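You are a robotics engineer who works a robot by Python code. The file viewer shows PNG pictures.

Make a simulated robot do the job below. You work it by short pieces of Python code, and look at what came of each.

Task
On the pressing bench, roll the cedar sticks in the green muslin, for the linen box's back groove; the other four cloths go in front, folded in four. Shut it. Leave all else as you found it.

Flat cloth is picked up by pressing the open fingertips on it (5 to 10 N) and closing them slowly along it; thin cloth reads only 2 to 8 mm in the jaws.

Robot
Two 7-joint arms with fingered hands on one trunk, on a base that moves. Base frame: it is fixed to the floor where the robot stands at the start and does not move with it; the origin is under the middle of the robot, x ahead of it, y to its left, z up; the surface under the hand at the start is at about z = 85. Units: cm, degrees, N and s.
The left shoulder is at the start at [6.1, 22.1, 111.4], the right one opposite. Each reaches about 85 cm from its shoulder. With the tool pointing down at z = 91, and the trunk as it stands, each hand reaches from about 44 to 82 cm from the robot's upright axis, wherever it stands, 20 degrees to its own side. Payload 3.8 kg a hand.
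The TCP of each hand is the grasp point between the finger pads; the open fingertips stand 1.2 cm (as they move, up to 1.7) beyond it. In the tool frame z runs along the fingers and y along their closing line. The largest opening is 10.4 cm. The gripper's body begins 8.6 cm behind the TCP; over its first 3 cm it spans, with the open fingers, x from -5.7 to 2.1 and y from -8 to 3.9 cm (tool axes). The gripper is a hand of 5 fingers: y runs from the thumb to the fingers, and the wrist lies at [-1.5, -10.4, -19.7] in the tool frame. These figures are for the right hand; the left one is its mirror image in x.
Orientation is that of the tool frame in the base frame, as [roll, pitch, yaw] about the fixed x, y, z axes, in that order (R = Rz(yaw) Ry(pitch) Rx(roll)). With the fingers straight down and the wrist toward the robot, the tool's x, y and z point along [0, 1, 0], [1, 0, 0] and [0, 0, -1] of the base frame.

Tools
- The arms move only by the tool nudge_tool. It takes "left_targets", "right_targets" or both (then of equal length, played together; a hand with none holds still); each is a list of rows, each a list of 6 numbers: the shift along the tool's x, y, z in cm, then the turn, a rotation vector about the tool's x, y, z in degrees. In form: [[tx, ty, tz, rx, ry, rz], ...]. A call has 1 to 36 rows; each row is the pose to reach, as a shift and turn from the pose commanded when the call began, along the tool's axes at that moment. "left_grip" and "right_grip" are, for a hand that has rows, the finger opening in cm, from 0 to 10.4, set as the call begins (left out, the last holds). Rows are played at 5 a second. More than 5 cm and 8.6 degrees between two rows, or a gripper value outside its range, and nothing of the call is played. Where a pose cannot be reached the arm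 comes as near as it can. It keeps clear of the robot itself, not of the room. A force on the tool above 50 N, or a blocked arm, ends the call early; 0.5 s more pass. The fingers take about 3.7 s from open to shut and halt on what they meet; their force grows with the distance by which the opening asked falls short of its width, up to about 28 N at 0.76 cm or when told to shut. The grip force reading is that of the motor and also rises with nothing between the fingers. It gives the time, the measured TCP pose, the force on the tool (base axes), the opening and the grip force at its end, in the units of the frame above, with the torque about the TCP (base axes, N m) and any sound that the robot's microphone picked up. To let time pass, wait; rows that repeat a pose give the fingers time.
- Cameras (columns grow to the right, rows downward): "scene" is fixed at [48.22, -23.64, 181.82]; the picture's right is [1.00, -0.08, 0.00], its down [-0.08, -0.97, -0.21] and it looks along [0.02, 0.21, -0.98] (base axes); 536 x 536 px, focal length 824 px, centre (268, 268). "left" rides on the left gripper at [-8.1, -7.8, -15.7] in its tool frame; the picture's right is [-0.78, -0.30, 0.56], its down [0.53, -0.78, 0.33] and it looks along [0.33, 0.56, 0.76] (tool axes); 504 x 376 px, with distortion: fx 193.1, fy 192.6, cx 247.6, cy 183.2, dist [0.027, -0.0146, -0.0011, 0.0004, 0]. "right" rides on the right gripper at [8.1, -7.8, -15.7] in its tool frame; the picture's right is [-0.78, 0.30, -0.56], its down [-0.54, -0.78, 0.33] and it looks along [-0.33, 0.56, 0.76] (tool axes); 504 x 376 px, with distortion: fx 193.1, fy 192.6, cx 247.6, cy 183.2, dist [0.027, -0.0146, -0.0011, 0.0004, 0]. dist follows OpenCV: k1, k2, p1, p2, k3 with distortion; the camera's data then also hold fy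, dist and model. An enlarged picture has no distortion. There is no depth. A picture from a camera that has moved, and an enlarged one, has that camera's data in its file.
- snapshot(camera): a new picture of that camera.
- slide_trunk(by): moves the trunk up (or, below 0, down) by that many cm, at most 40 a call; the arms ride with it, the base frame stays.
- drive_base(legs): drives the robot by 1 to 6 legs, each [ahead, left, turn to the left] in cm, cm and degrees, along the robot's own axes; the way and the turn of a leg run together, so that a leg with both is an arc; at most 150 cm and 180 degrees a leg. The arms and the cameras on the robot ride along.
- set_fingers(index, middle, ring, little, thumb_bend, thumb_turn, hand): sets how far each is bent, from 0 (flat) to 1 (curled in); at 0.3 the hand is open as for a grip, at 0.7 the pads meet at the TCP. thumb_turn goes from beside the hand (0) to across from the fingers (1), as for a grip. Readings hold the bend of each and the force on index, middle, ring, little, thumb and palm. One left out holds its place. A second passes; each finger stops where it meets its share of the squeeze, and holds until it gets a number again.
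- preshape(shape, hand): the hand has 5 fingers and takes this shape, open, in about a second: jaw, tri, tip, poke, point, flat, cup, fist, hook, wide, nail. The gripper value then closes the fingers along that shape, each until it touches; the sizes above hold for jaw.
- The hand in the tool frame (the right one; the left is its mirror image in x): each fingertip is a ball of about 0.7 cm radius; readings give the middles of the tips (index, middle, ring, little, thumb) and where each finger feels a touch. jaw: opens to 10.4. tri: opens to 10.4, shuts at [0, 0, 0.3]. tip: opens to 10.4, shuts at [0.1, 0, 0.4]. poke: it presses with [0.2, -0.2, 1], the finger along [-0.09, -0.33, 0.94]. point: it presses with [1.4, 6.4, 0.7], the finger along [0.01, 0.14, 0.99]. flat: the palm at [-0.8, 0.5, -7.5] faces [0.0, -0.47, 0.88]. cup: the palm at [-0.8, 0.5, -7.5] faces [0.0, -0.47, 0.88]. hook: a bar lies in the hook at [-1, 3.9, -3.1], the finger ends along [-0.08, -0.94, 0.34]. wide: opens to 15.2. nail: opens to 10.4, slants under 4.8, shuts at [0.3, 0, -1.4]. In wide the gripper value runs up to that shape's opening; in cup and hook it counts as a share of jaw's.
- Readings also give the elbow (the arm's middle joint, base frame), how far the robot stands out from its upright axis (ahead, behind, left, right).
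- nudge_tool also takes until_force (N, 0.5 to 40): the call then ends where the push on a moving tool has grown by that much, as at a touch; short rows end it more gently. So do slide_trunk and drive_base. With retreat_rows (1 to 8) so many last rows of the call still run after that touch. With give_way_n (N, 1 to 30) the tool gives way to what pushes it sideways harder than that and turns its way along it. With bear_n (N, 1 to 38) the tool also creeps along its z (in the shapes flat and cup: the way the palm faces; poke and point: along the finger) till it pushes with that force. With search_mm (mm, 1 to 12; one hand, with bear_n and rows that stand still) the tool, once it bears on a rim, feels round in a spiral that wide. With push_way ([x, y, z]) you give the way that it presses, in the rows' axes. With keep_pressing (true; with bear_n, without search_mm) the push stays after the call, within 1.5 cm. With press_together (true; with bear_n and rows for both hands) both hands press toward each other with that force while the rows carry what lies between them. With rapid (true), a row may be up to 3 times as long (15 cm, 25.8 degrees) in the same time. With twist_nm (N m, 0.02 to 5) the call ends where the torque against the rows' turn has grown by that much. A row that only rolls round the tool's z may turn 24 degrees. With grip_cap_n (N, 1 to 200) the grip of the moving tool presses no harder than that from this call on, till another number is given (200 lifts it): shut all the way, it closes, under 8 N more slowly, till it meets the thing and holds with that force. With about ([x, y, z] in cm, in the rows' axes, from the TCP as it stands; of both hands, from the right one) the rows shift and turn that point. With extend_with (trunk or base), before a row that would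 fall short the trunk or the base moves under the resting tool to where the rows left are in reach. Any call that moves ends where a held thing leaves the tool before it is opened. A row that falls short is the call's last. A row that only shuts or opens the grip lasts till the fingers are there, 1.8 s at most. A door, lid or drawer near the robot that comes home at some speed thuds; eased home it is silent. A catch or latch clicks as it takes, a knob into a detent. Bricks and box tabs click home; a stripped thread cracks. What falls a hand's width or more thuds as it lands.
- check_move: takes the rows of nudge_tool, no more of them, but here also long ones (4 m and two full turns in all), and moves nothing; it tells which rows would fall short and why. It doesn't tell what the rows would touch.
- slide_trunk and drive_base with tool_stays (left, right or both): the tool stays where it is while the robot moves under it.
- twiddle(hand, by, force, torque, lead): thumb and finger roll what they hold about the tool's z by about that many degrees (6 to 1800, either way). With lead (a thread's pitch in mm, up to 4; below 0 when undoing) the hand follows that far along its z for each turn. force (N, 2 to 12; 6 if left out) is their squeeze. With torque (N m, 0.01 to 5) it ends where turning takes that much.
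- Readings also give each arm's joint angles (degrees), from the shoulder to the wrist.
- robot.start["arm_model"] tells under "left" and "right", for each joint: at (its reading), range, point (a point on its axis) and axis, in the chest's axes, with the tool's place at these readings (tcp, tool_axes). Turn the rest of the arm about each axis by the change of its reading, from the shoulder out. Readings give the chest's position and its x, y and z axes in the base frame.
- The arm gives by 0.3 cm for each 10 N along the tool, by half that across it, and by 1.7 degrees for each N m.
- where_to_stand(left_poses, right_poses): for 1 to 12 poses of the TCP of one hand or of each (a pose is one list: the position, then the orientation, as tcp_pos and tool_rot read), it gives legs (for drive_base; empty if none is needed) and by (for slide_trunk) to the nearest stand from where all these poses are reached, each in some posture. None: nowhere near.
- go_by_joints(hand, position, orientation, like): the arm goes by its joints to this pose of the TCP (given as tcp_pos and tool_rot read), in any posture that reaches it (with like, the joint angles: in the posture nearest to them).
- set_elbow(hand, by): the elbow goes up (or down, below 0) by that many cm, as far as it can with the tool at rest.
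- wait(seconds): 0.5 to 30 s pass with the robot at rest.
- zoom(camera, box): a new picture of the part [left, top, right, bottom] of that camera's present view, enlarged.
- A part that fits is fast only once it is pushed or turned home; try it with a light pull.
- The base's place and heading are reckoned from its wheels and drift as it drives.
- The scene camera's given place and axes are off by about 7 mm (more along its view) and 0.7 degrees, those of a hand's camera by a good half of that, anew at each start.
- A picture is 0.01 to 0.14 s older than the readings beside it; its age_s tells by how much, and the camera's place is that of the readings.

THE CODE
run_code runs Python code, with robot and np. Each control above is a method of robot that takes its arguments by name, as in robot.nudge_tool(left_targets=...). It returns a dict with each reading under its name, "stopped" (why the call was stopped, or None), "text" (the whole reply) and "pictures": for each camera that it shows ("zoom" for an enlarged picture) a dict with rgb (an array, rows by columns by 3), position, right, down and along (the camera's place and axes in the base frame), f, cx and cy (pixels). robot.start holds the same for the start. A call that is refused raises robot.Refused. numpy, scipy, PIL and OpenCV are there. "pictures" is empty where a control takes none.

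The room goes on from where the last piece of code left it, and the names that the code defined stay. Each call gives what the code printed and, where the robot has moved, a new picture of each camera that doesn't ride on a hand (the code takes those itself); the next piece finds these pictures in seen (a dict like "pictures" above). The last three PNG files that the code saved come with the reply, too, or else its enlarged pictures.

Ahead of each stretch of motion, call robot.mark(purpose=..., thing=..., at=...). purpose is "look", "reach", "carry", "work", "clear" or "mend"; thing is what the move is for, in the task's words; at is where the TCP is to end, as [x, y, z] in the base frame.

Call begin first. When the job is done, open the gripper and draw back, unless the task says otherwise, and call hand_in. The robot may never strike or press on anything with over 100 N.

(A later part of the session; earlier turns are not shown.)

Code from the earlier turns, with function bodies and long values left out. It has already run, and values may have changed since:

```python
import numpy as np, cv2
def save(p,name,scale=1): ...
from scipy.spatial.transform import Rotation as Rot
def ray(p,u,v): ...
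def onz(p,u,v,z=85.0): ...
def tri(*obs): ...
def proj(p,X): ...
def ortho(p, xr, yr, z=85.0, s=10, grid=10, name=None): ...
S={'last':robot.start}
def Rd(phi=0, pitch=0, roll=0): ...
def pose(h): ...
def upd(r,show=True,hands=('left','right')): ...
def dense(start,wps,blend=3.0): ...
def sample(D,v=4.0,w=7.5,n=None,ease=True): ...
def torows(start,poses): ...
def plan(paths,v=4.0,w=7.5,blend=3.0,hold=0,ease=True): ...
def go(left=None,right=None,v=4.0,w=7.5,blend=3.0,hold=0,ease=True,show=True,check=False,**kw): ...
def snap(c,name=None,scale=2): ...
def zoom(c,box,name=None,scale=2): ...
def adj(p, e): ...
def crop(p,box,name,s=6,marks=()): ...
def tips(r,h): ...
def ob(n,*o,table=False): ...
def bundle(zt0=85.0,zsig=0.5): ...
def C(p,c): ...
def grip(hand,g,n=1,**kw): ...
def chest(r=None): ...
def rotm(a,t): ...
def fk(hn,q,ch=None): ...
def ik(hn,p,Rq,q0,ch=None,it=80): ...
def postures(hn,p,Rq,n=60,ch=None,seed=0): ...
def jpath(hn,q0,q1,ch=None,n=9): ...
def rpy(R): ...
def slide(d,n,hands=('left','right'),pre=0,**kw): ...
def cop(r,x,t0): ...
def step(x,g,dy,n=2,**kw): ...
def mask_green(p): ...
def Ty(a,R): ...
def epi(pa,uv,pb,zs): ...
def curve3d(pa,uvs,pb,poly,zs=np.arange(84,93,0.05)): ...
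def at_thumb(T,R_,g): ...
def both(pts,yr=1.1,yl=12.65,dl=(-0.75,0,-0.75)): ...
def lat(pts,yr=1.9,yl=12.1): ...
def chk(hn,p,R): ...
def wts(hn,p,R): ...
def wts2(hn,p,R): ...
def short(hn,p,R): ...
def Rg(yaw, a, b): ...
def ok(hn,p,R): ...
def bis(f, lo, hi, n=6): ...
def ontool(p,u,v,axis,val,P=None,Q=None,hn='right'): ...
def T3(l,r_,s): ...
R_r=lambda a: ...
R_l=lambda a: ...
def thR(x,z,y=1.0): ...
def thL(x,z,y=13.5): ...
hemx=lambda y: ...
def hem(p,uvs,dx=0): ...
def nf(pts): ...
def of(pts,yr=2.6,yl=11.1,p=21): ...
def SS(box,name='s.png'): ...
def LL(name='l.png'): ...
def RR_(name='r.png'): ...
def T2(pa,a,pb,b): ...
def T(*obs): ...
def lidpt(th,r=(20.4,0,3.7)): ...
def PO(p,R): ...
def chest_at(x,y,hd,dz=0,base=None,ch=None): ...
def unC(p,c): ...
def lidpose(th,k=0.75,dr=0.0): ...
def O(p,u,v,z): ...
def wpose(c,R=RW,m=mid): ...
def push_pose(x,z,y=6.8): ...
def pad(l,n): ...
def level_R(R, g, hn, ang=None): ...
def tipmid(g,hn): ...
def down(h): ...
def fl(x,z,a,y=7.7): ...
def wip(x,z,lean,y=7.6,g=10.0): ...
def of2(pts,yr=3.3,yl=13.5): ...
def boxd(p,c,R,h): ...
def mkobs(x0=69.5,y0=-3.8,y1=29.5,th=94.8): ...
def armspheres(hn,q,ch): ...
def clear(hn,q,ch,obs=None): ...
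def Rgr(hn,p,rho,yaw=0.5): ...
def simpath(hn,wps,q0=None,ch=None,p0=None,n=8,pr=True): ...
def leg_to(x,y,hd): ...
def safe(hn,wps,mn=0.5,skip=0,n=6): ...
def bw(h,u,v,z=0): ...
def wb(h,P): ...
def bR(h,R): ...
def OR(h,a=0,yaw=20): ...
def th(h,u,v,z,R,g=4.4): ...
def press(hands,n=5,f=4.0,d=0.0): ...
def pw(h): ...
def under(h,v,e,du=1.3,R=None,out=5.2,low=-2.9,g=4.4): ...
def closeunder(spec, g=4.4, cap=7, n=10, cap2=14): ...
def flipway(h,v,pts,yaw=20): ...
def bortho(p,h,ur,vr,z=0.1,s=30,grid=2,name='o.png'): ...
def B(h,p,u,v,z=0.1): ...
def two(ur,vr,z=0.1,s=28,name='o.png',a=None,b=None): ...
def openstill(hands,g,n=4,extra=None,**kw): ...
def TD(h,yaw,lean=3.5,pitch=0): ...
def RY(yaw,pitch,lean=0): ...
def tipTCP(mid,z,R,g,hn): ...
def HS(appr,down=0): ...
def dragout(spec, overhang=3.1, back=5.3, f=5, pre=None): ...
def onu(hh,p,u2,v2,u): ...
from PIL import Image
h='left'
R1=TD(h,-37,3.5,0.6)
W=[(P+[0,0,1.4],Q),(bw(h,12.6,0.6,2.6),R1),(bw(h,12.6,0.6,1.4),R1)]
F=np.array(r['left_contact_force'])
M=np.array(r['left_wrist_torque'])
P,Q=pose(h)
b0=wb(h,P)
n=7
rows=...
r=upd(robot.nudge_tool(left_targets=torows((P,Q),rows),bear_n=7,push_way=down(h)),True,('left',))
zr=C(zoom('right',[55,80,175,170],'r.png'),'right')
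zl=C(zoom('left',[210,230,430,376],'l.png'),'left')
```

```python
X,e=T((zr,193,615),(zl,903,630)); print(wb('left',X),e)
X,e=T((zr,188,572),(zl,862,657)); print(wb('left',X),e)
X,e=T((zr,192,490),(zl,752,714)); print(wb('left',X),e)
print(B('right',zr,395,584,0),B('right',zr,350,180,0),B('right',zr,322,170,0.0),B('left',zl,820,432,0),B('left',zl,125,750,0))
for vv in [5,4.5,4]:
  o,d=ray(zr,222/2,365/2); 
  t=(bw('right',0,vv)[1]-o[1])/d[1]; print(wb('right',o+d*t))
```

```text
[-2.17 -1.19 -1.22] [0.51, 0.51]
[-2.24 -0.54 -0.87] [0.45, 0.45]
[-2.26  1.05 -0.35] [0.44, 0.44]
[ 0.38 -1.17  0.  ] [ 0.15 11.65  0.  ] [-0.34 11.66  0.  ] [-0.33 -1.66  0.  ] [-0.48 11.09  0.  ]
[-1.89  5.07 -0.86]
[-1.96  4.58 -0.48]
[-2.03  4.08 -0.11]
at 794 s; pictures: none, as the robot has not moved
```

```python
P,Q=pose(h); b0=wb(h,P); n=2
rows=[(bw(h,b0[0]-0.9*i/n,b0[1]+0.1*i/n,b0[2]),Rot.from_euler('z',2.5*i/n,degrees=True)*Q) for i in range(1,n+1)]
robot.mark(purpose='work',thing='striped cloth (slide to the edge)',at=list(map(float,rows[-1][0])))
r=upd(robot.nudge_tool(left_targets=torows((P,Q),rows),bear_n=6,push_way=down(h)),True,('left',))
P,Q=pose(h); v=4.9; g=4.4
W=[(P+[0,0,2.5],Q),th(h,0,v,5.0,OR(h,-32,0),g),th(h,-5.2,v,1.2,OR(h,-4,0),g),th(h,-5.0,v,-3.5,OR(h,4,0),g)]
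W2=[th(h,-1.1,v,-3.4,OR(h,4,0),g),th(h,-1.3,v,-1.5,OR(h,4,0),g),th(h,-1.6,v,0.0,OR(h,2,0),g)]
r=go(left=W+W2,check=True)
zr=C(zoom('right',[55,80,175,170],'r.png'),'right')
```

```text
t 795.2 stopped: None
  left [51.11 50.41 86.1 ] [179.3   2.9  88.8] F [ 1.7 -0.9  5.3] gap 9.46 gf 0.0 ff [0.1, 0.0, 0.0, 0.0, 0.0, 0.0]
  >> left joints allow a turn about the tool's z of: [210.0, -50.0]
12 rows: every row is in reach
left fingertips at the last pose, as now bent (base frame): [[43.7, 50.4, 92.3], [43.8, 52.1, 92.3], [43.3, 53.7, 92.4], [41.4, 55.2, 93.1], [38.5, 50.6, 82.4]]
at 796 s; pictures: scene, r.png
```

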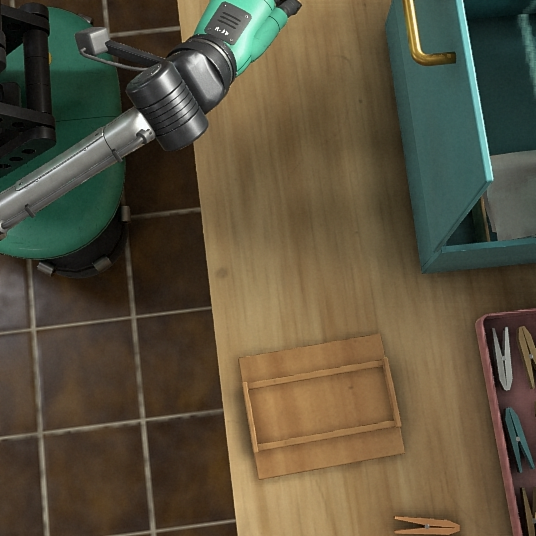

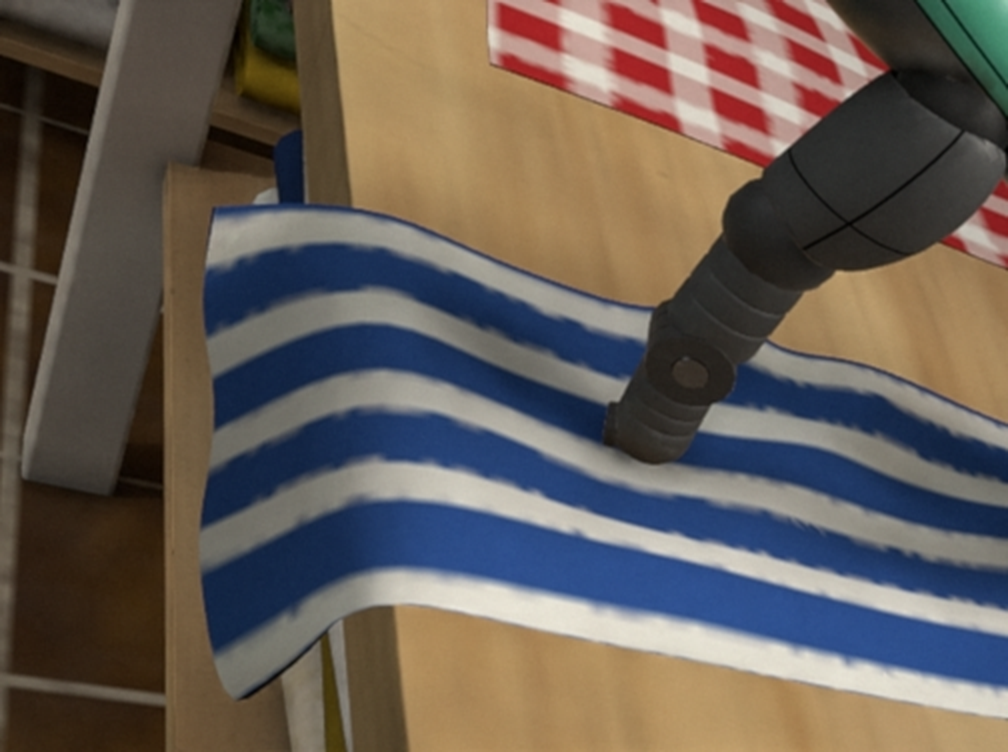

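```python
o,d=ray(zr,213/2,440/2); t=(bw('right',0,4.6)[1]-o[1])/d[1]; print(wb('right',o+d*t))
v=4.7
W=[(P+[0,0,2.5],Q),th(h,0,v,5.0,OR(h,-32,0),g),th(h,-5.0,v,1.2,OR(h,-4,0),g),th(h,-4.8,v,-3.9,OR(h,7,0),g)]
W2=[th(h,-1.15,v,-3.85,OR(h,8,0),g),th(h,-1.25,v,-2.2,OR(h,8,0),g),th(h,-1.8,v,-0.1,OR(h,4,0),g)]
r=go(left=W+W2,check=True)
if 'short' not in r['text']:
    robot.mark(purpose='reach',thing='striped cloth, near end',at=list(map(float,W2[-1][0])))
    r=go(left=W,v=3.2,w=7.5,blend=1.8,left_grip=4.4)
    r=go(left=W2,v=1.2,w=5,blend=0.5,until_force=5)
    print(wb(h,tips(r,h)))
    zr=C(zoom('right',[55,80,175,170],'r.png'),'right'); zl=C(zoom('left',[170,160,370,310],'l.png'),'left')
```

```text
[-1.73  4.67 -2.38]
13 rows: every row is in reach
left fingertips at the last pose, as now bent (base frame): [[43.2, 50.2, 92.3], [43.2, 51.9, 92.2], [42.8, 53.5, 92.4], [40.9, 55.0, 93.1], [38.2, 50.4, 82.2]]
t 800.8 stopped: None
  left [37.34 50.46 84.47] [114.4   0.3  92.7] F [0.6 0.1 0.1] gap 4.34 gf 0.0 ff [0.0, 0.1, 0.0, 0.1, 0.0, 0.0]
  >> left hand out of reach, approached as far as the arm can: row 11 (row 11: the arm would meet the robot's body; short by 1.0 cm and 2.0 degrees)
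  >> left joints allow a turn about the tool's z of: [0.0, -110.0]
t 804.1 stopped: None
  left [40.7  50.68 87.52] [115.2   0.   92.1] F [ 0.6 -0.2  0.1] gap 4.28 gf 0.1 ff [0.0, 0.0, 0.0, 0.0, 0.1, 0.1]
  >> left joints allow a turn about the tool's z of: [290.0, -120.0]
[[ 0.9   4.03  5.26]
 [ 0.9   5.79  5.21]
 [ 0.5   7.44  5.37]
 [-0.53  8.92  6.07]
 [-1.69  4.65 -0.09]]
at 804 s; pictures: scene, r.png, l.png
```

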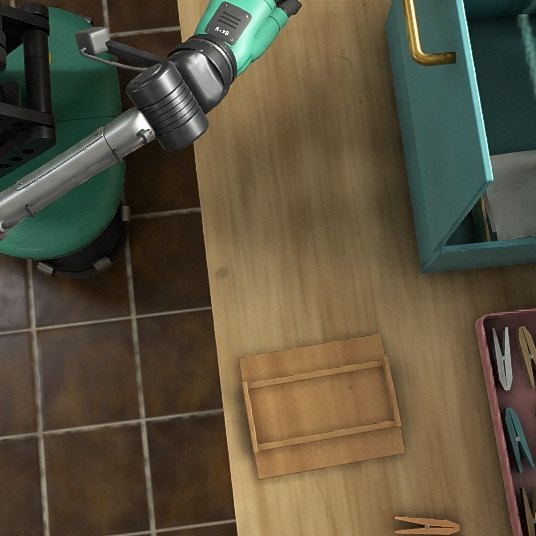

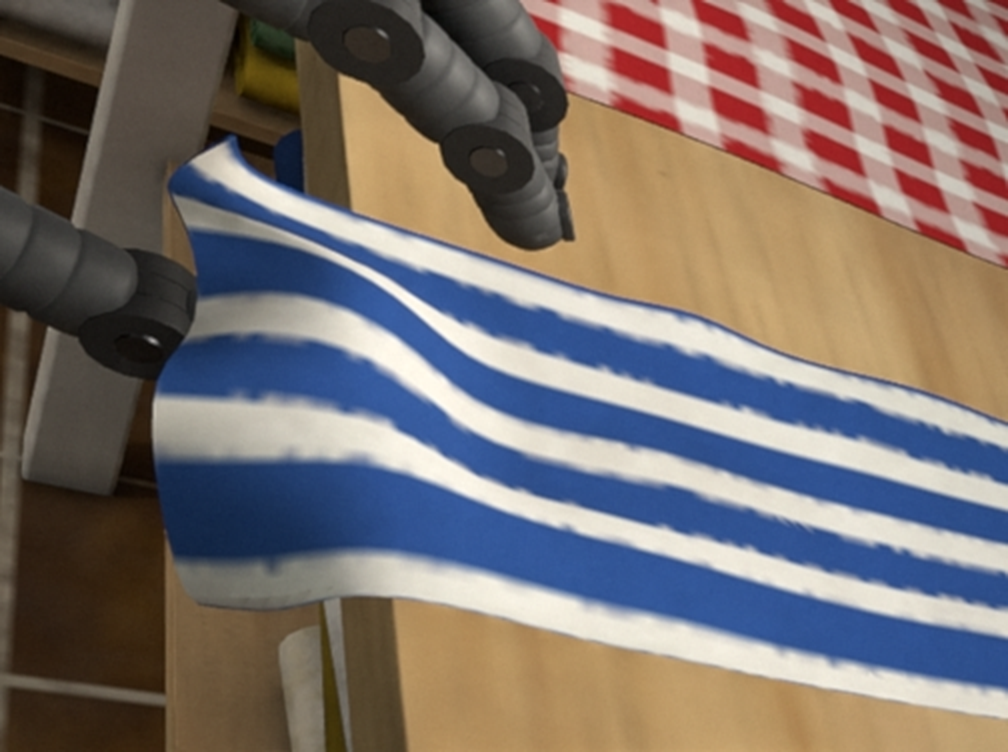

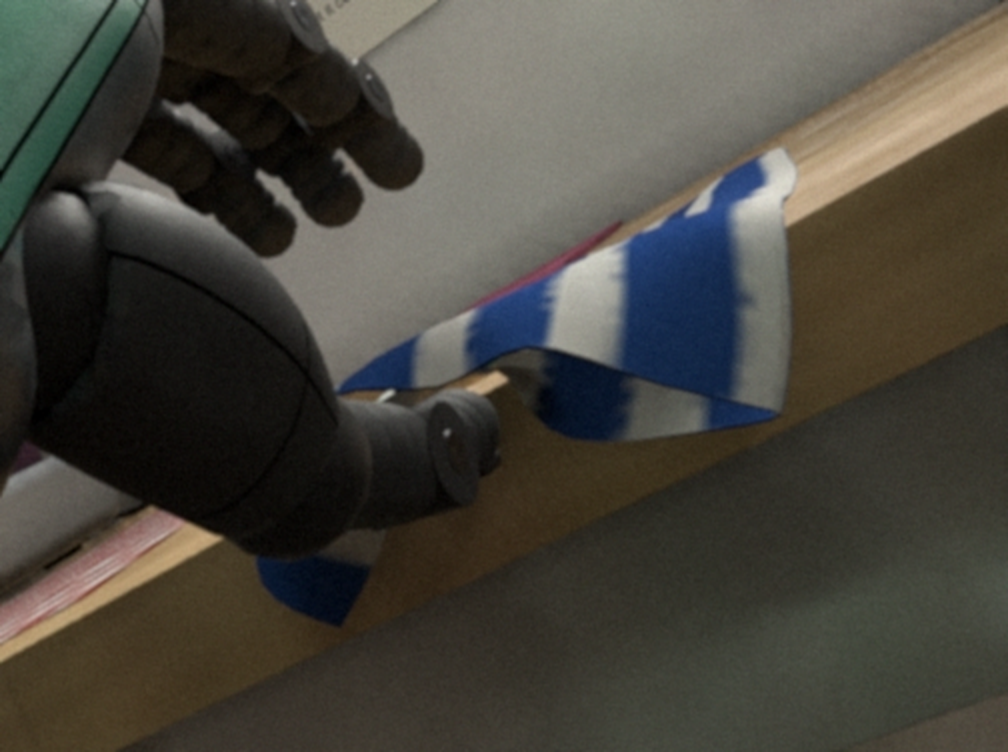

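```python
zl=C(zoom('left',[220,205,304,268],'l.png'),'left')
im=np.array(zl['rgb']).astype(float); im=(255*(im/255)**0.6).astype(np.uint8); Image.fromarray(im).resize((1008,752),Image.BICUBIC).save('l.png')
```

```text
at 804 s; pictures: l.png
```

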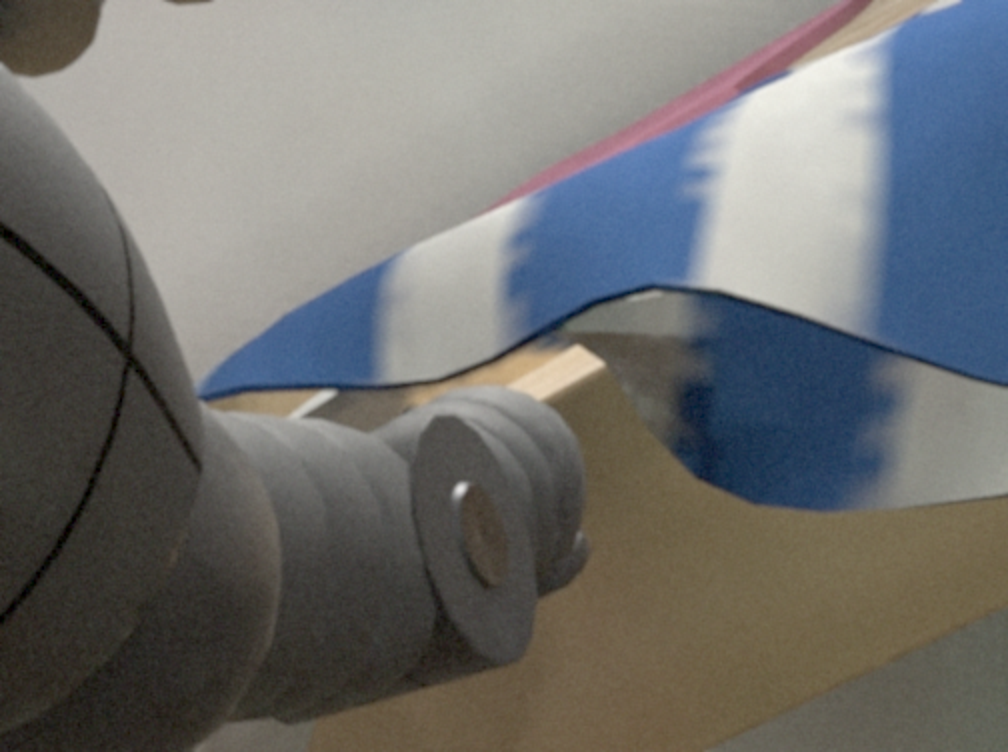

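```python
r=go(left=[th(h,-2.5,v,-0.3,OR(h,6,0),g)],v=0.5,w=4)
print(wb(h,tips(r,h)))
zr=C(zoom('right',[55,80,175,170],'r.png'),'right')
zl=C(zoom('left',[200,190,324,283],'l.png'),'left')
im=np.array(zl['rgb']).astype(float); im=(255*(im/255)**0.6).astype(np.uint8); Image.fromarray(im).resize((1008,752),Image.BICUBIC).save('l.png')
```

```text
t 805.2 stopped: None
  left [39.82 50.6  87.38] [113.   -0.4  92.2] F [ 0.8 -0.4 -0.1] gap 4.26 gf 0.1 ff [0.1, 0.1, 0.0, 0.0, 0.0, 0.1]
  >> left joints allow a turn about the tool's z of: [280.0, -110.0]
[[-0.08  3.97  5.18]
 [-0.09  5.73  5.14]
 [-0.49  7.38  5.3 ]
 [-1.55  8.85  5.96]
 [-2.46  4.62 -0.27]]
at 805 s; pictures: scene, r.png, l.png
```

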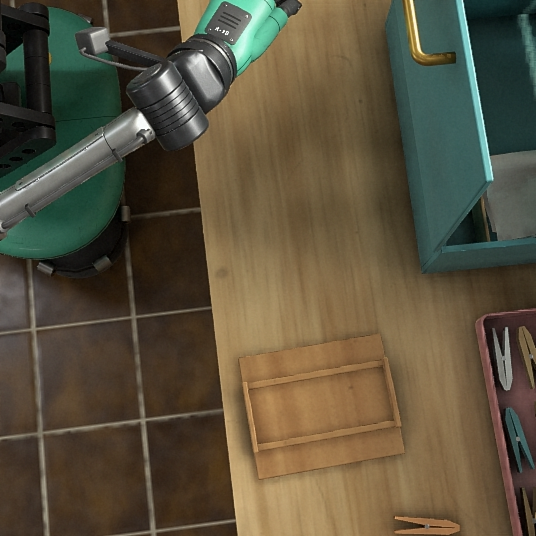

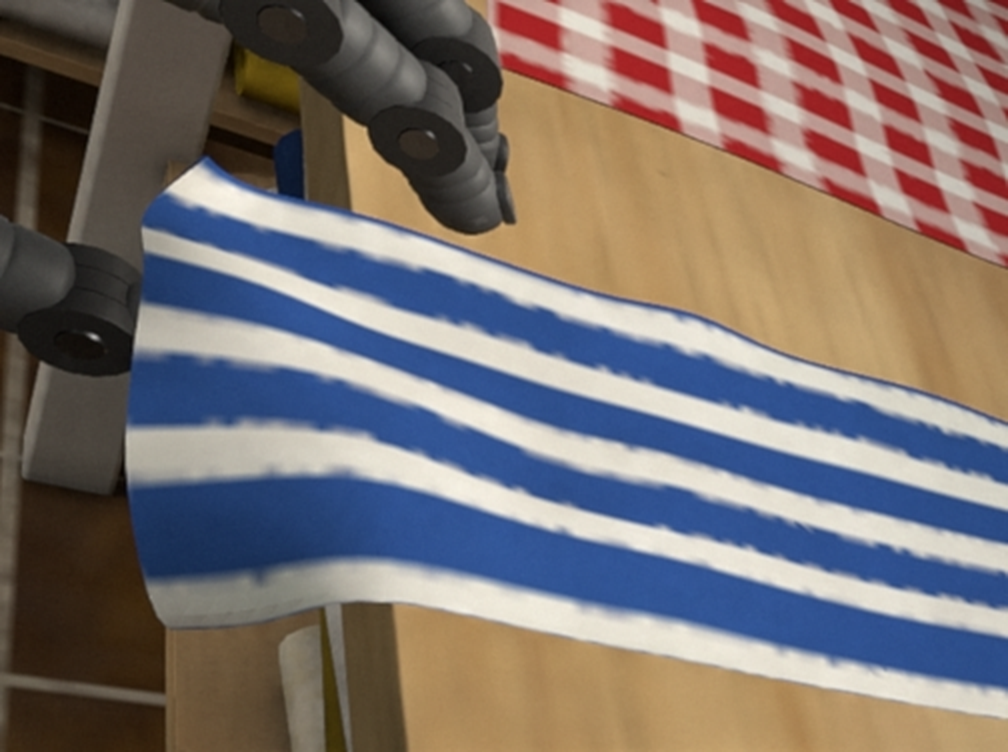

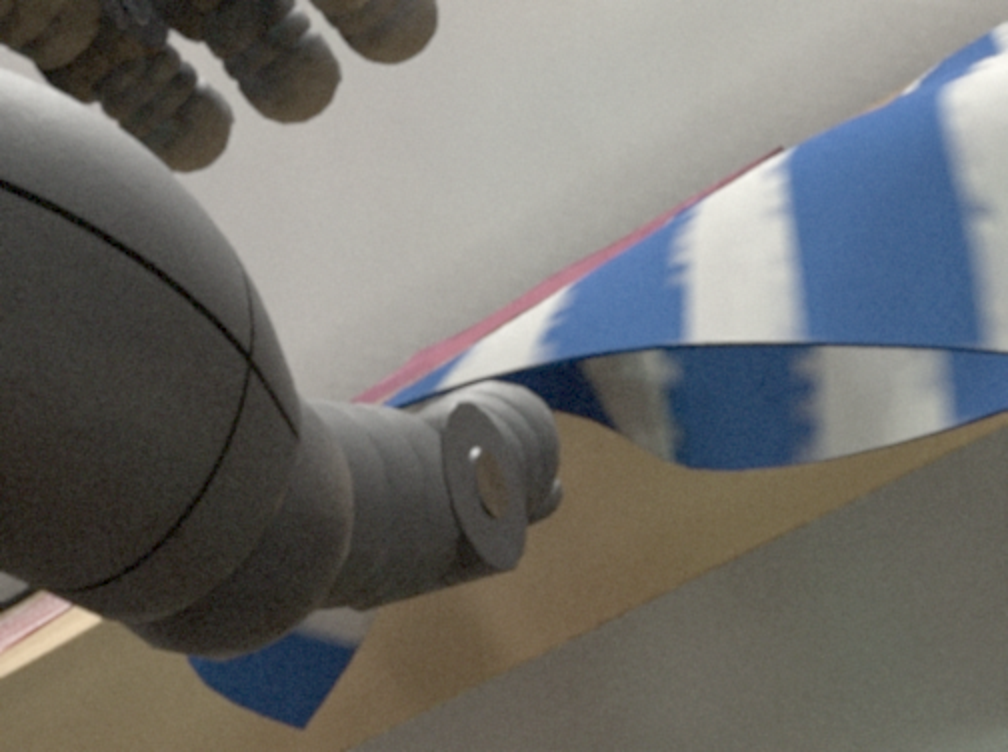

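```python
yw=8
W=[th(h,-3.4,v,-1.0,OR(h,7,3),g),th(h,-3.4,v,-3.0,OR(h,8,yw),g),th(h,-2.9,v,-4.4,OR(h,10,yw),g),th(h,-0.3,v,-4.45,OR(h,12,yw),g)]
W2=[th(h,-0.4,v,-4.05,OR(h,12,yw),g),th(h,-1.0,v,-3.3,OR(h,12,yw),g),th(h,-1.05,v,-2.0,OR(h,12,6),g),th(h,-1.7,v,-0.3,OR(h,7,2),g)]
r=go(left=W+W2,v=1.2,blend=0.5,check=True)
for w_ in W+W2: print(wb(h,w_[0]+w_[1].apply([1.1,g/2+0.72,0.4])),end=' ')
if 'short' not in r['text']:
    robot.mark(purpose='mend',thing='striped cloth, near end',at=list(map(float,W2[-1][0])))
    r=go(left=W[:3],v=1.2,w=5,blend=0.6,left_grip=4.4)
    zr=C(zoom('right',[55,80,175,170],'r.png'),'right')
    zl=C(zoom('left',[170,160,370,310],'l.png'),'left')
```

```text
11 rows: left hand would fall short: row 4, 5, 6 (row 4: the arm would meet the robot's body; short by 0.9 cm and 1.0 degrees; another posture of the arm reaches the last pose; with extend_with the robot looks for a place from which the rows are in reach)
left fingertips at the last pose, as now bent (base frame): [[42.0, 50.1, 89.9], [42.0, 51.8, 89.9], [41.6, 53.4, 90.1], [40.5, 54.9, 90.7], [39.7, 50.7, 84.5]]
[-1.04  5.64  4.44] [-1.07  5.38  2.49] [-0.76  5.38  1.17] [1.64 5.38 1.19] [1.54 5.38 1.59] [0.94 5.38 2.34] [0.87 5.49 3.63] [0.64 5.7  5.14]
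at 805 s; pictures: scene
```

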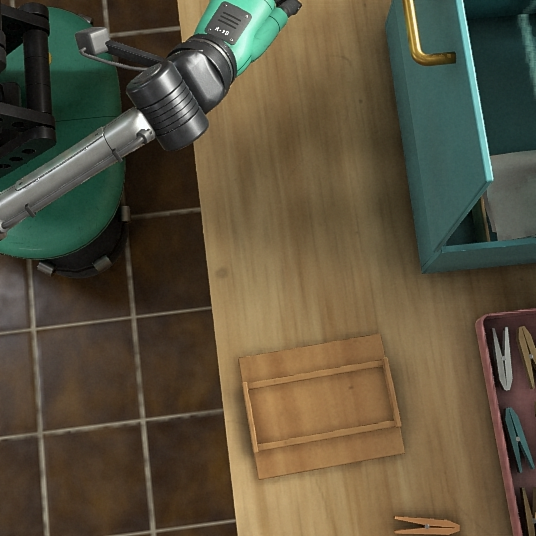

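```python
print(S['last']['left_joint angles'],S['last']['left_elbow'])
def UP(yw,a,g=6):
    W=[th(h,-3.4,v,-1.0,OR(h,6,yw/3),g),th(h,-3.4,v,-3.0,OR(h,a-2,yw),g),th(h,-2.9,v,-4.4,OR(h,a-1,yw),g),th(h,-0.3,v,-4.45,OR(h,a,yw),g)]
    W2=[th(h,-0.4,v,-4.05,OR(h,a,yw),g),th(h,-1.0,v,-3.3,OR(h,a,yw),g),th(h,-1.05,v,-2.0,OR(h,a,yw*0.7),g),th(h,-1.7,v,-0.3,OR(h,7,2),g)]
    return W,W2
for yw,a in [(14,10),(20,12),(8,6),(14,6)]:
    W,W2=UP(yw,a); print(yw,a); r=go(left=W+W2,v=1.2,blend=0.5,check=True)
```

```text
[16.6, 36.4, -81.5, 113.9, -89.5, -82.6, 102.4] [9.92, 82.09, 94.2]
14 10
11 rows: every row is in reach
left fingertips at the last pose, as now bent (base frame): [[42.3, 50.1, 90.7], [42.3, 51.8, 90.7], [41.9, 53.4, 90.8], [40.8, 54.9, 91.5], [40.0, 50.7, 85.2]]
20 12
11 rows: every row is in reach
left fingertips at the last pose, as now bent (base frame): [[42.3, 50.1, 90.7], [42.3, 51.8, 90.7], [41.9, 53.4, 90.8], [40.8, 54.9, 91.5], [40.0, 50.7, 85.2]]
8 6
11 rows: every row is in reach
left fingertips at the last pose, as now bent (base frame): [[42.3, 50.1, 90.7], [42.3, 51.8, 90.7], [41.9, 53.4, 90.8], [40.8, 54.9, 91.5], [40.0, 50.7, 85.2]]
14 6
11 rows: every row is in reach
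left fingertips at the last pose, as now bent (base frame): [[42.3, 50.1, 90.7], [42.3, 51.8, 90.7], [41.9, 53.4, 90.8], [40.8, 54.9, 91.5], [40.0, 50.7, 85.2]]
at 805 s; pictures: scene
```

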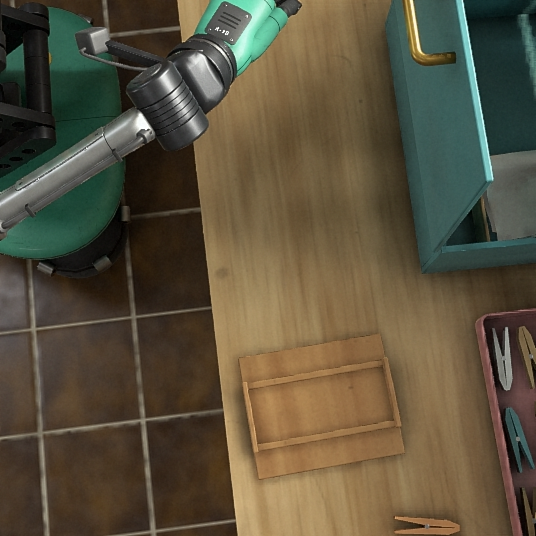

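```python
g=6; W,W2=UP(16,11)
robot.mark(purpose='mend',thing='striped cloth, near end',at=list(map(float,W2[-1][0])))
r=go(left=W[:3],v=1.2,w=5,blend=0.6,left_grip=6)
print(wb(h,tips(r,h)))
zr=C(zoom('right',[55,80,175,170],'r.png'),'right')
zl=C(zoom('left',[170,160,370,310],'l.png'),'left')
```

```text
t 806.7 stopped: None
  left [39.45 50.23 84.05] [109.3  -2.4  76.5] F [ 0.7 -0.1  0.1] gap 6.08 gf 0.0 ff [0.0, 0.0, 0.0, 0.1, 0.1, 0.0]
  >> left joints allow a turn about the tool's z of: [80.0, 0.0]
[[-0.6   3.18  2.57]
 [-0.25  4.73  2.65]
 [-0.05  6.39  2.83]
 [-0.64  8.18  3.57]
 [-2.92  4.67 -4.41]]
at 807 s; pictures: scene, r.png, l.png
```

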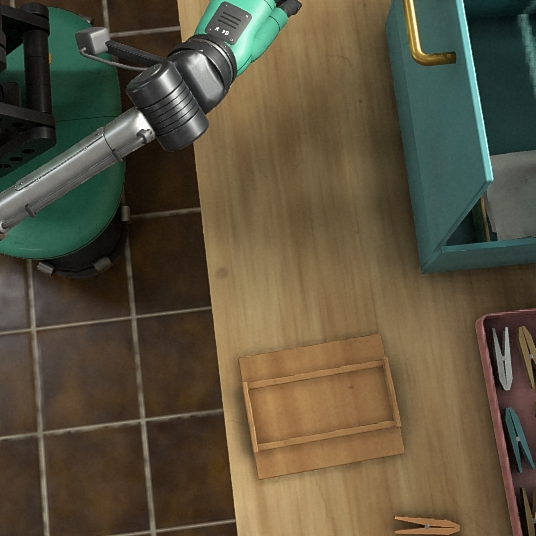

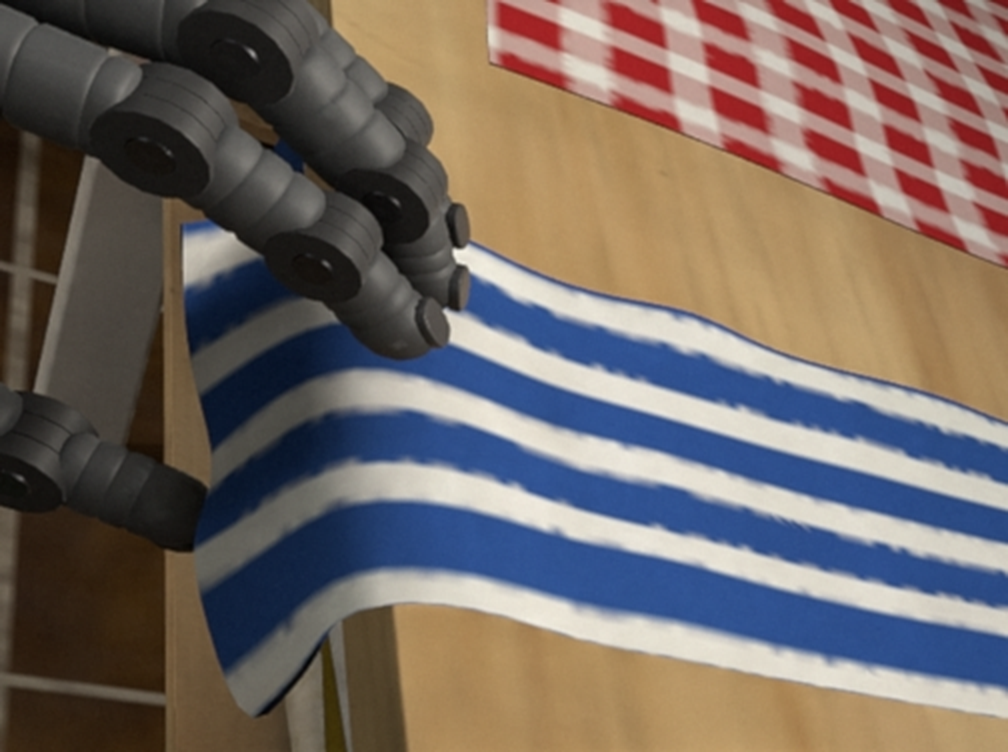

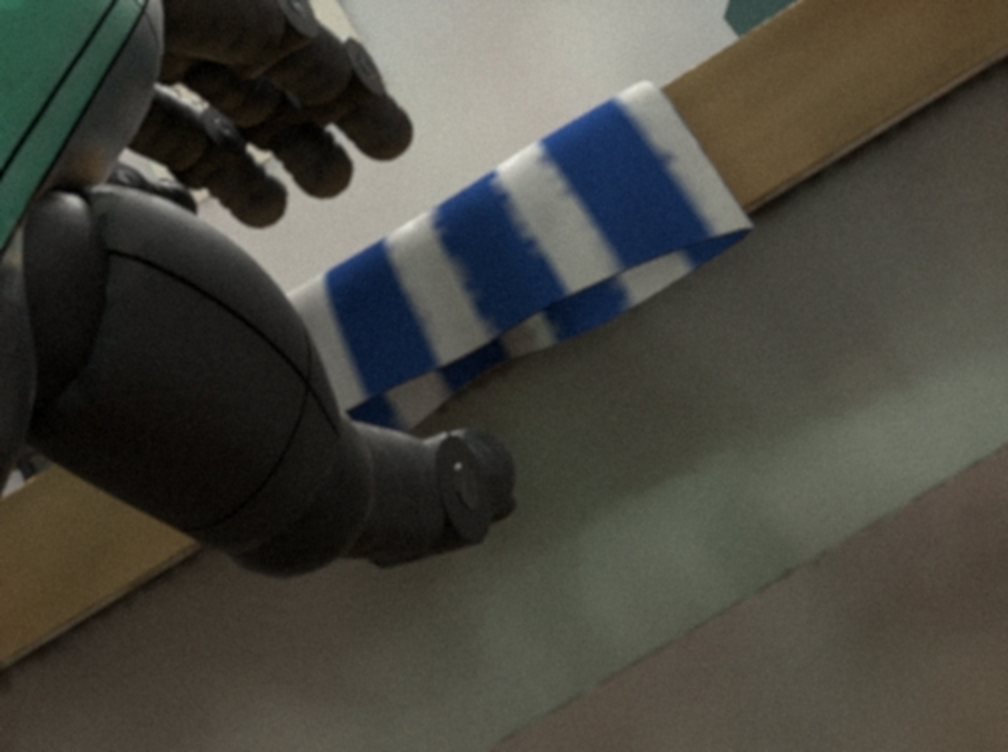

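```python
g=7.5; yw=14
W=[th(h,-2.0,v,-5.0,OR(h,2,yw),g),th(h,0.5,v,-5.05,OR(h,-2,yw),g),th(h,0.5,v,-4.2,OR(h,-2,yw),g)]
W2=[th(h,-0.2,v,-3.95,OR(h,-2,yw),g),th(h,-0.85,v,-3.4,OR(h,-2,yw),g),th(h,-1.4,v,-2.3,OR(h,0,yw*0.8),g),th(h,-2.0,v,-0.6,OR(h,4,4),g)]
r=go(left=W+W2,v=1.2,blend=0.3,check=True)
for w_ in W+W2: print(wb(h,w_[0]+w_[1].apply([1.1,g/2+0.72,0.4])),end=' ')
if 'short' not in r['text']:
    r=go(left=W,v=1.0,w=5,blend=0.3,left_grip=g,until_force=3)
    print(wb(h,tips(r,h)))
    zl=C(zoom('left',[170,160,370,310],'l.png'),'left')
```

```text
10 rows: every row is in reach
left fingertips at the last pose, as now bent (base frame): [[42.9, 49.8, 91.6], [43.0, 51.5, 91.7], [42.6, 53.2, 91.8], [41.7, 54.8, 92.6], [39.7, 50.6, 84.9]]
[2.31 4.69 2.98] [5.35 4.69 2.61] [5.35 4.69 3.46] [4.65 4.69 3.71] [4.   4.69 4.26] [3.18 4.91 5.52] [1.96 5.49 7.52] t 809.5 stopped: None
  left [43.9  50.31 84.65] [120.8   0.2  77.9] F [ 0.1 -0.4  0. ] gap 7.76 gf 0.1 ff [0.0, 0.1, 0.0, 0.1, 0.0, 0.0]
  >> left joints allow a turn about the tool's z of: [290.0, -150.0]
[[ 4.87  3.02  3.55]
 [ 5.27  4.64  3.53]
 [ 5.37  6.29  3.71]
 [ 4.53  8.    4.19]
 [ 0.42  4.72 -4.29]]
at 810 s; pictures: scene, l.png
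```

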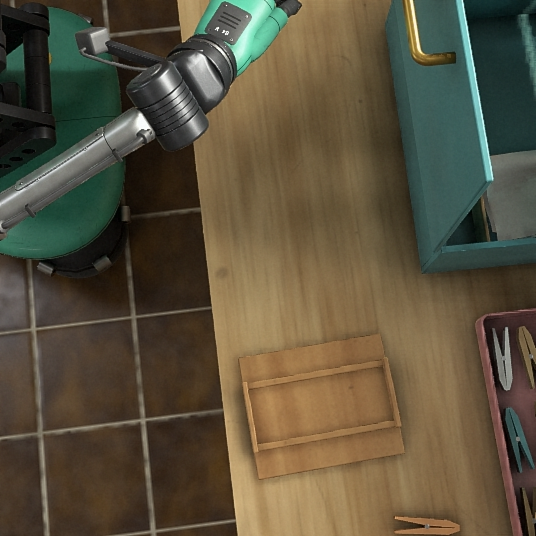

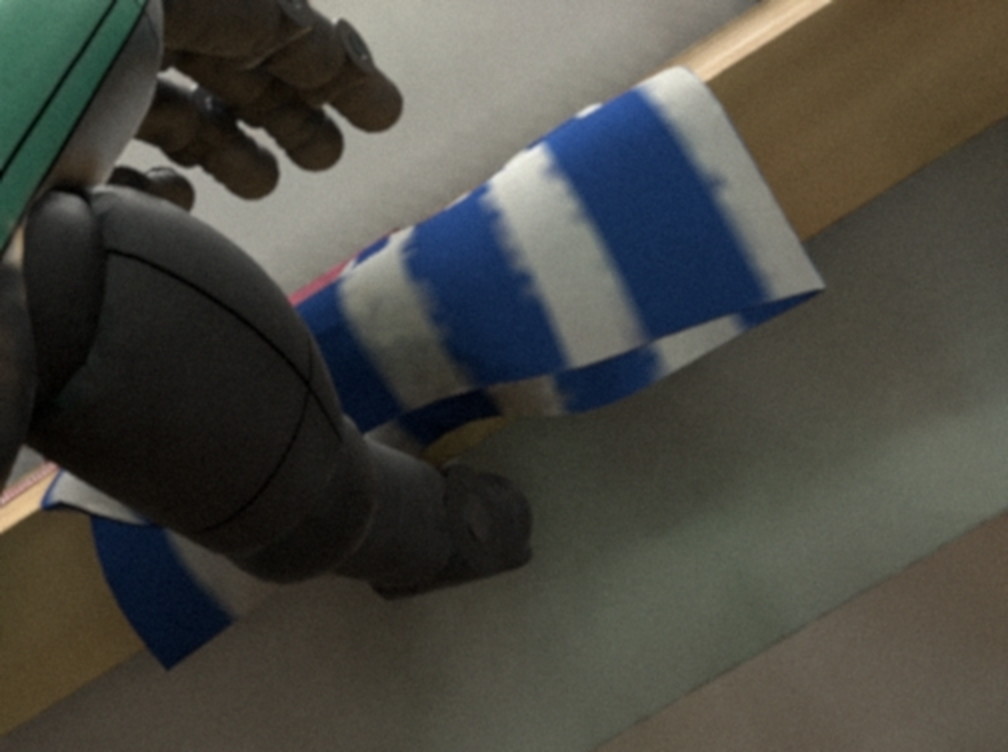

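```python
r=go(left=W2,v=0.8,w=4,blend=0.3,until_force=4)
print(wb(h,tips(r,h)))
zr=C(zoom('right',[55,80,175,170],'r.png'),'right')
zl=C(zoom('left',[190,190,350,310],'l.png'),'left')
im=np.array(zl['rgb']).astype(float); im=(255*(im/255)**0.6).astype(np.uint8); Image.fromarray(im).resize((1008,752),Image.BICUBIC).save('l.png')
```

```text
t 812.0 stopped: None
  left [41.11 50.56 88.44] [115.2  -0.1  88.2] F [ 0.4 -0.3  0. ] gap 7.67 gf 0.0 ff [0.1, 0.0, 0.0, 0.1, 0.0, 0.0]
  >> left joints allow a turn about the tool's z of: [290.0, -120.0]
[[ 1.9   3.83  7.57]
 [ 2.    5.5   7.56]
 [ 1.79  7.14  7.72]
 [ 0.61  8.67  8.09]
 [-2.01  4.74 -0.55]]
at 812 s; pictures: scene, r.png, l.png
```

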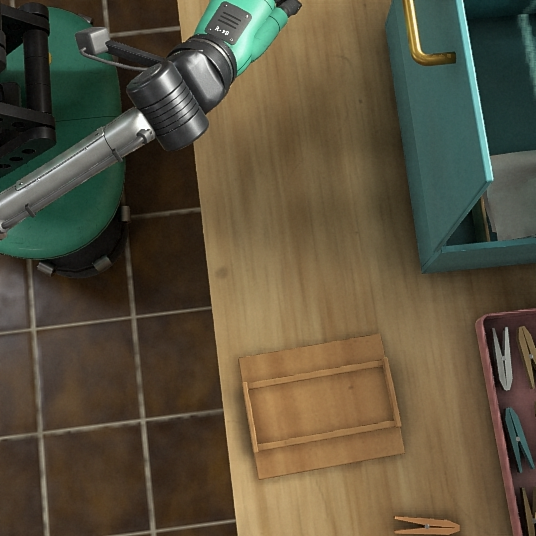

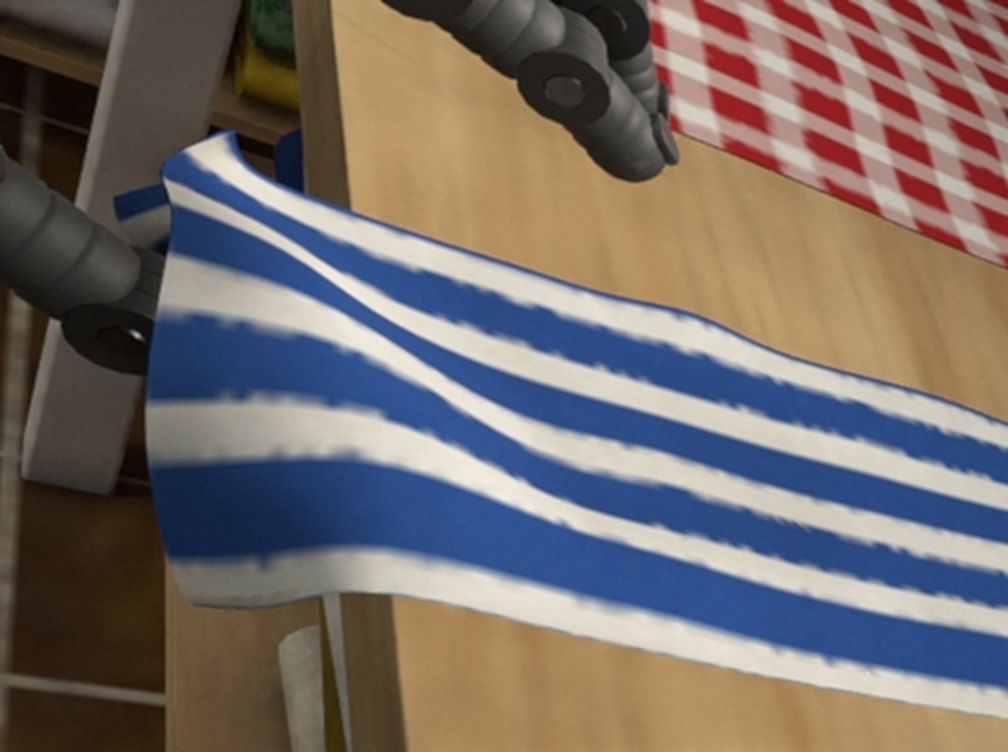

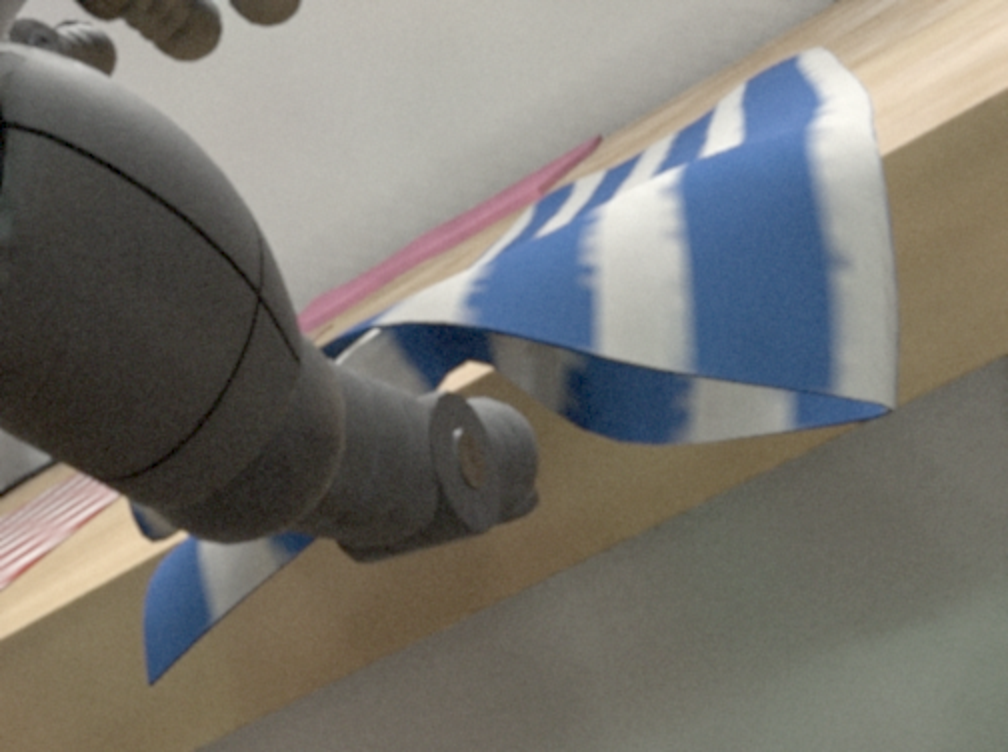

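```python
v=4.8
r=closeunder({h:(bw(h,-1.8,v,0.05),OR(h,2,0))},g=7.5,n=12)
print(wb(h,tips(r,h)))
zr=C(zoom('right',[55,80,175,170],'r.png'),'right')
zl=C(zoom('left',[190,170,350,290],'l.png'),'left')
im=np.array(zl['rgb']).astype(float); im=(255*(im/255)**0.6).astype(np.uint8); Image.fromarray(im).resize((1008,752),Image.BICUBIC).save('l.png')
pts=[(-0.3,5,-12,0),(4,9.4,-30,-0.3),(10,10.9,-48,-0.6),(15.3,9.0,-64,-0.9),(18.3,5.6,-76,-1.1)]
WL=flipway(h,v,pts,0); r=go(left=WL,check=True)
```

```text
t 815.5 stopped: None
  left [39.72 50.74 85.72] [116.9  -0.2  92.3] F [ 0.3 -0.3  0.3] gap 0.0 gf 6.8 ff [0.0, 0.0, 0.0, 0.1, 0.0, 0.0]
  >> left joints allow a turn about the tool's z of: [290.0, -110.0]
[[-1.16  4.2   1.05]
 [-1.11  5.96  0.88]
 [-1.67  7.65  1.07]
 [-0.81  9.03  5.29]
 [-1.94  4.78 -0.45]]
12 rows: every row is in reach
left fingertips at the last pose, as now bent (base frame): [[59.9, 49.8, 90.0], [59.7, 51.6, 89.9], [59.6, 53.2, 90.4], [64.0, 54.9, 90.5], [58.3, 50.4, 90.4]]
at 816 s; pictures: scene, r.png, l.png
```

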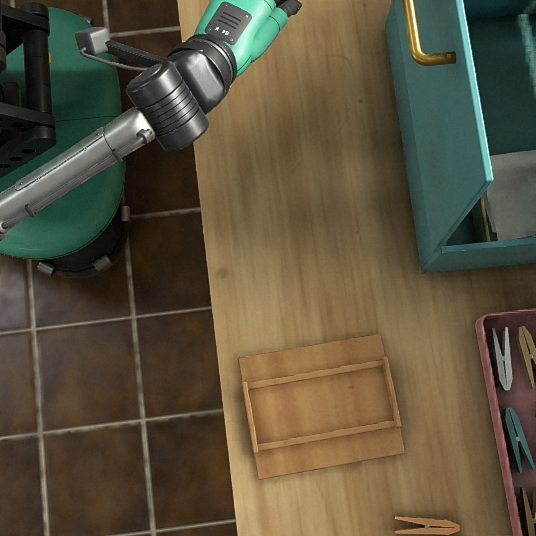

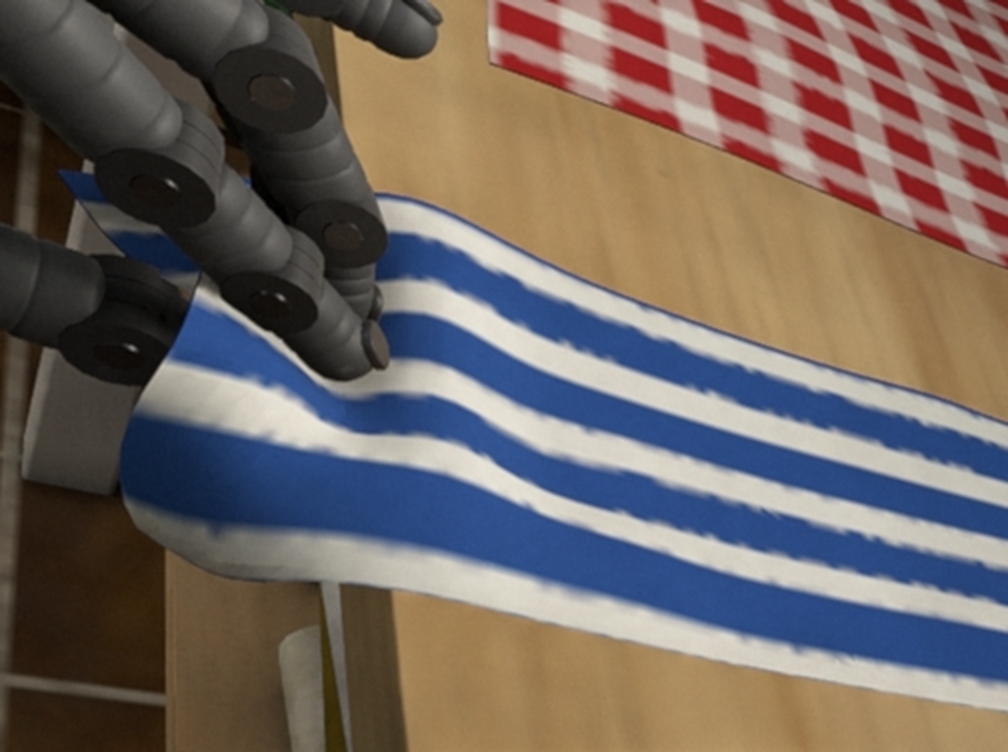

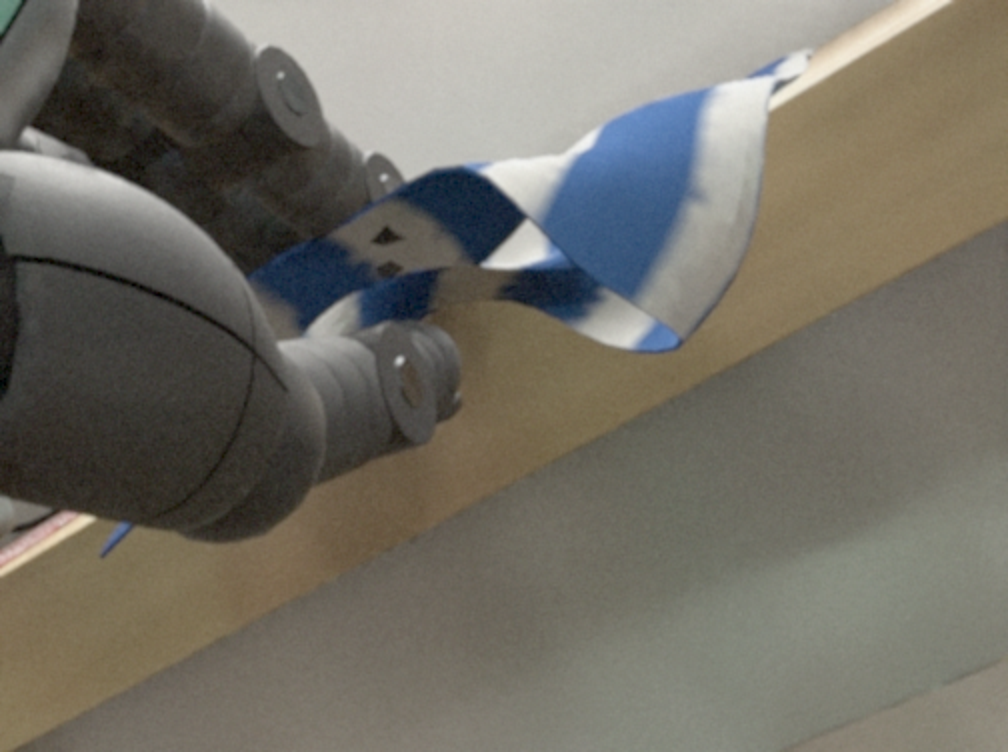

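```python
robot.mark(purpose='work',thing='striped cloth (second fold)',at=list(map(float,bw(h,21,3.6,2.2))))
r=go(left=WL,v=2.4,w=6.5,blend=3,grip_cap_n=11,left_grip=0)
print(wb(h,tips(r,h)))
pr=RR_(); pl=LL(); two((4,28),(-8,16),0.3,s=26)
```

```text
t 819.0 stopped: None
  left [59.74 50.37 90.4 ] [-165.1    0.1   92.1] F [ 0.  -0.4  0.5] gap 0.0 gf 10.7 ff [0.1, 0.0, 0.0, 0.0, 0.0, 0.0]
  >> left joints allow a turn about the tool's z of: [90.0, -70.0]
[[18.54  2.99  5.18]
 [18.42  4.86  5.01]
 [18.26  6.54  5.6 ]
 [22.75  7.89  5.62]
 [17.09  3.68  5.56]]
at 819 s; pictures: scene, r.png, l.png, o.png
```

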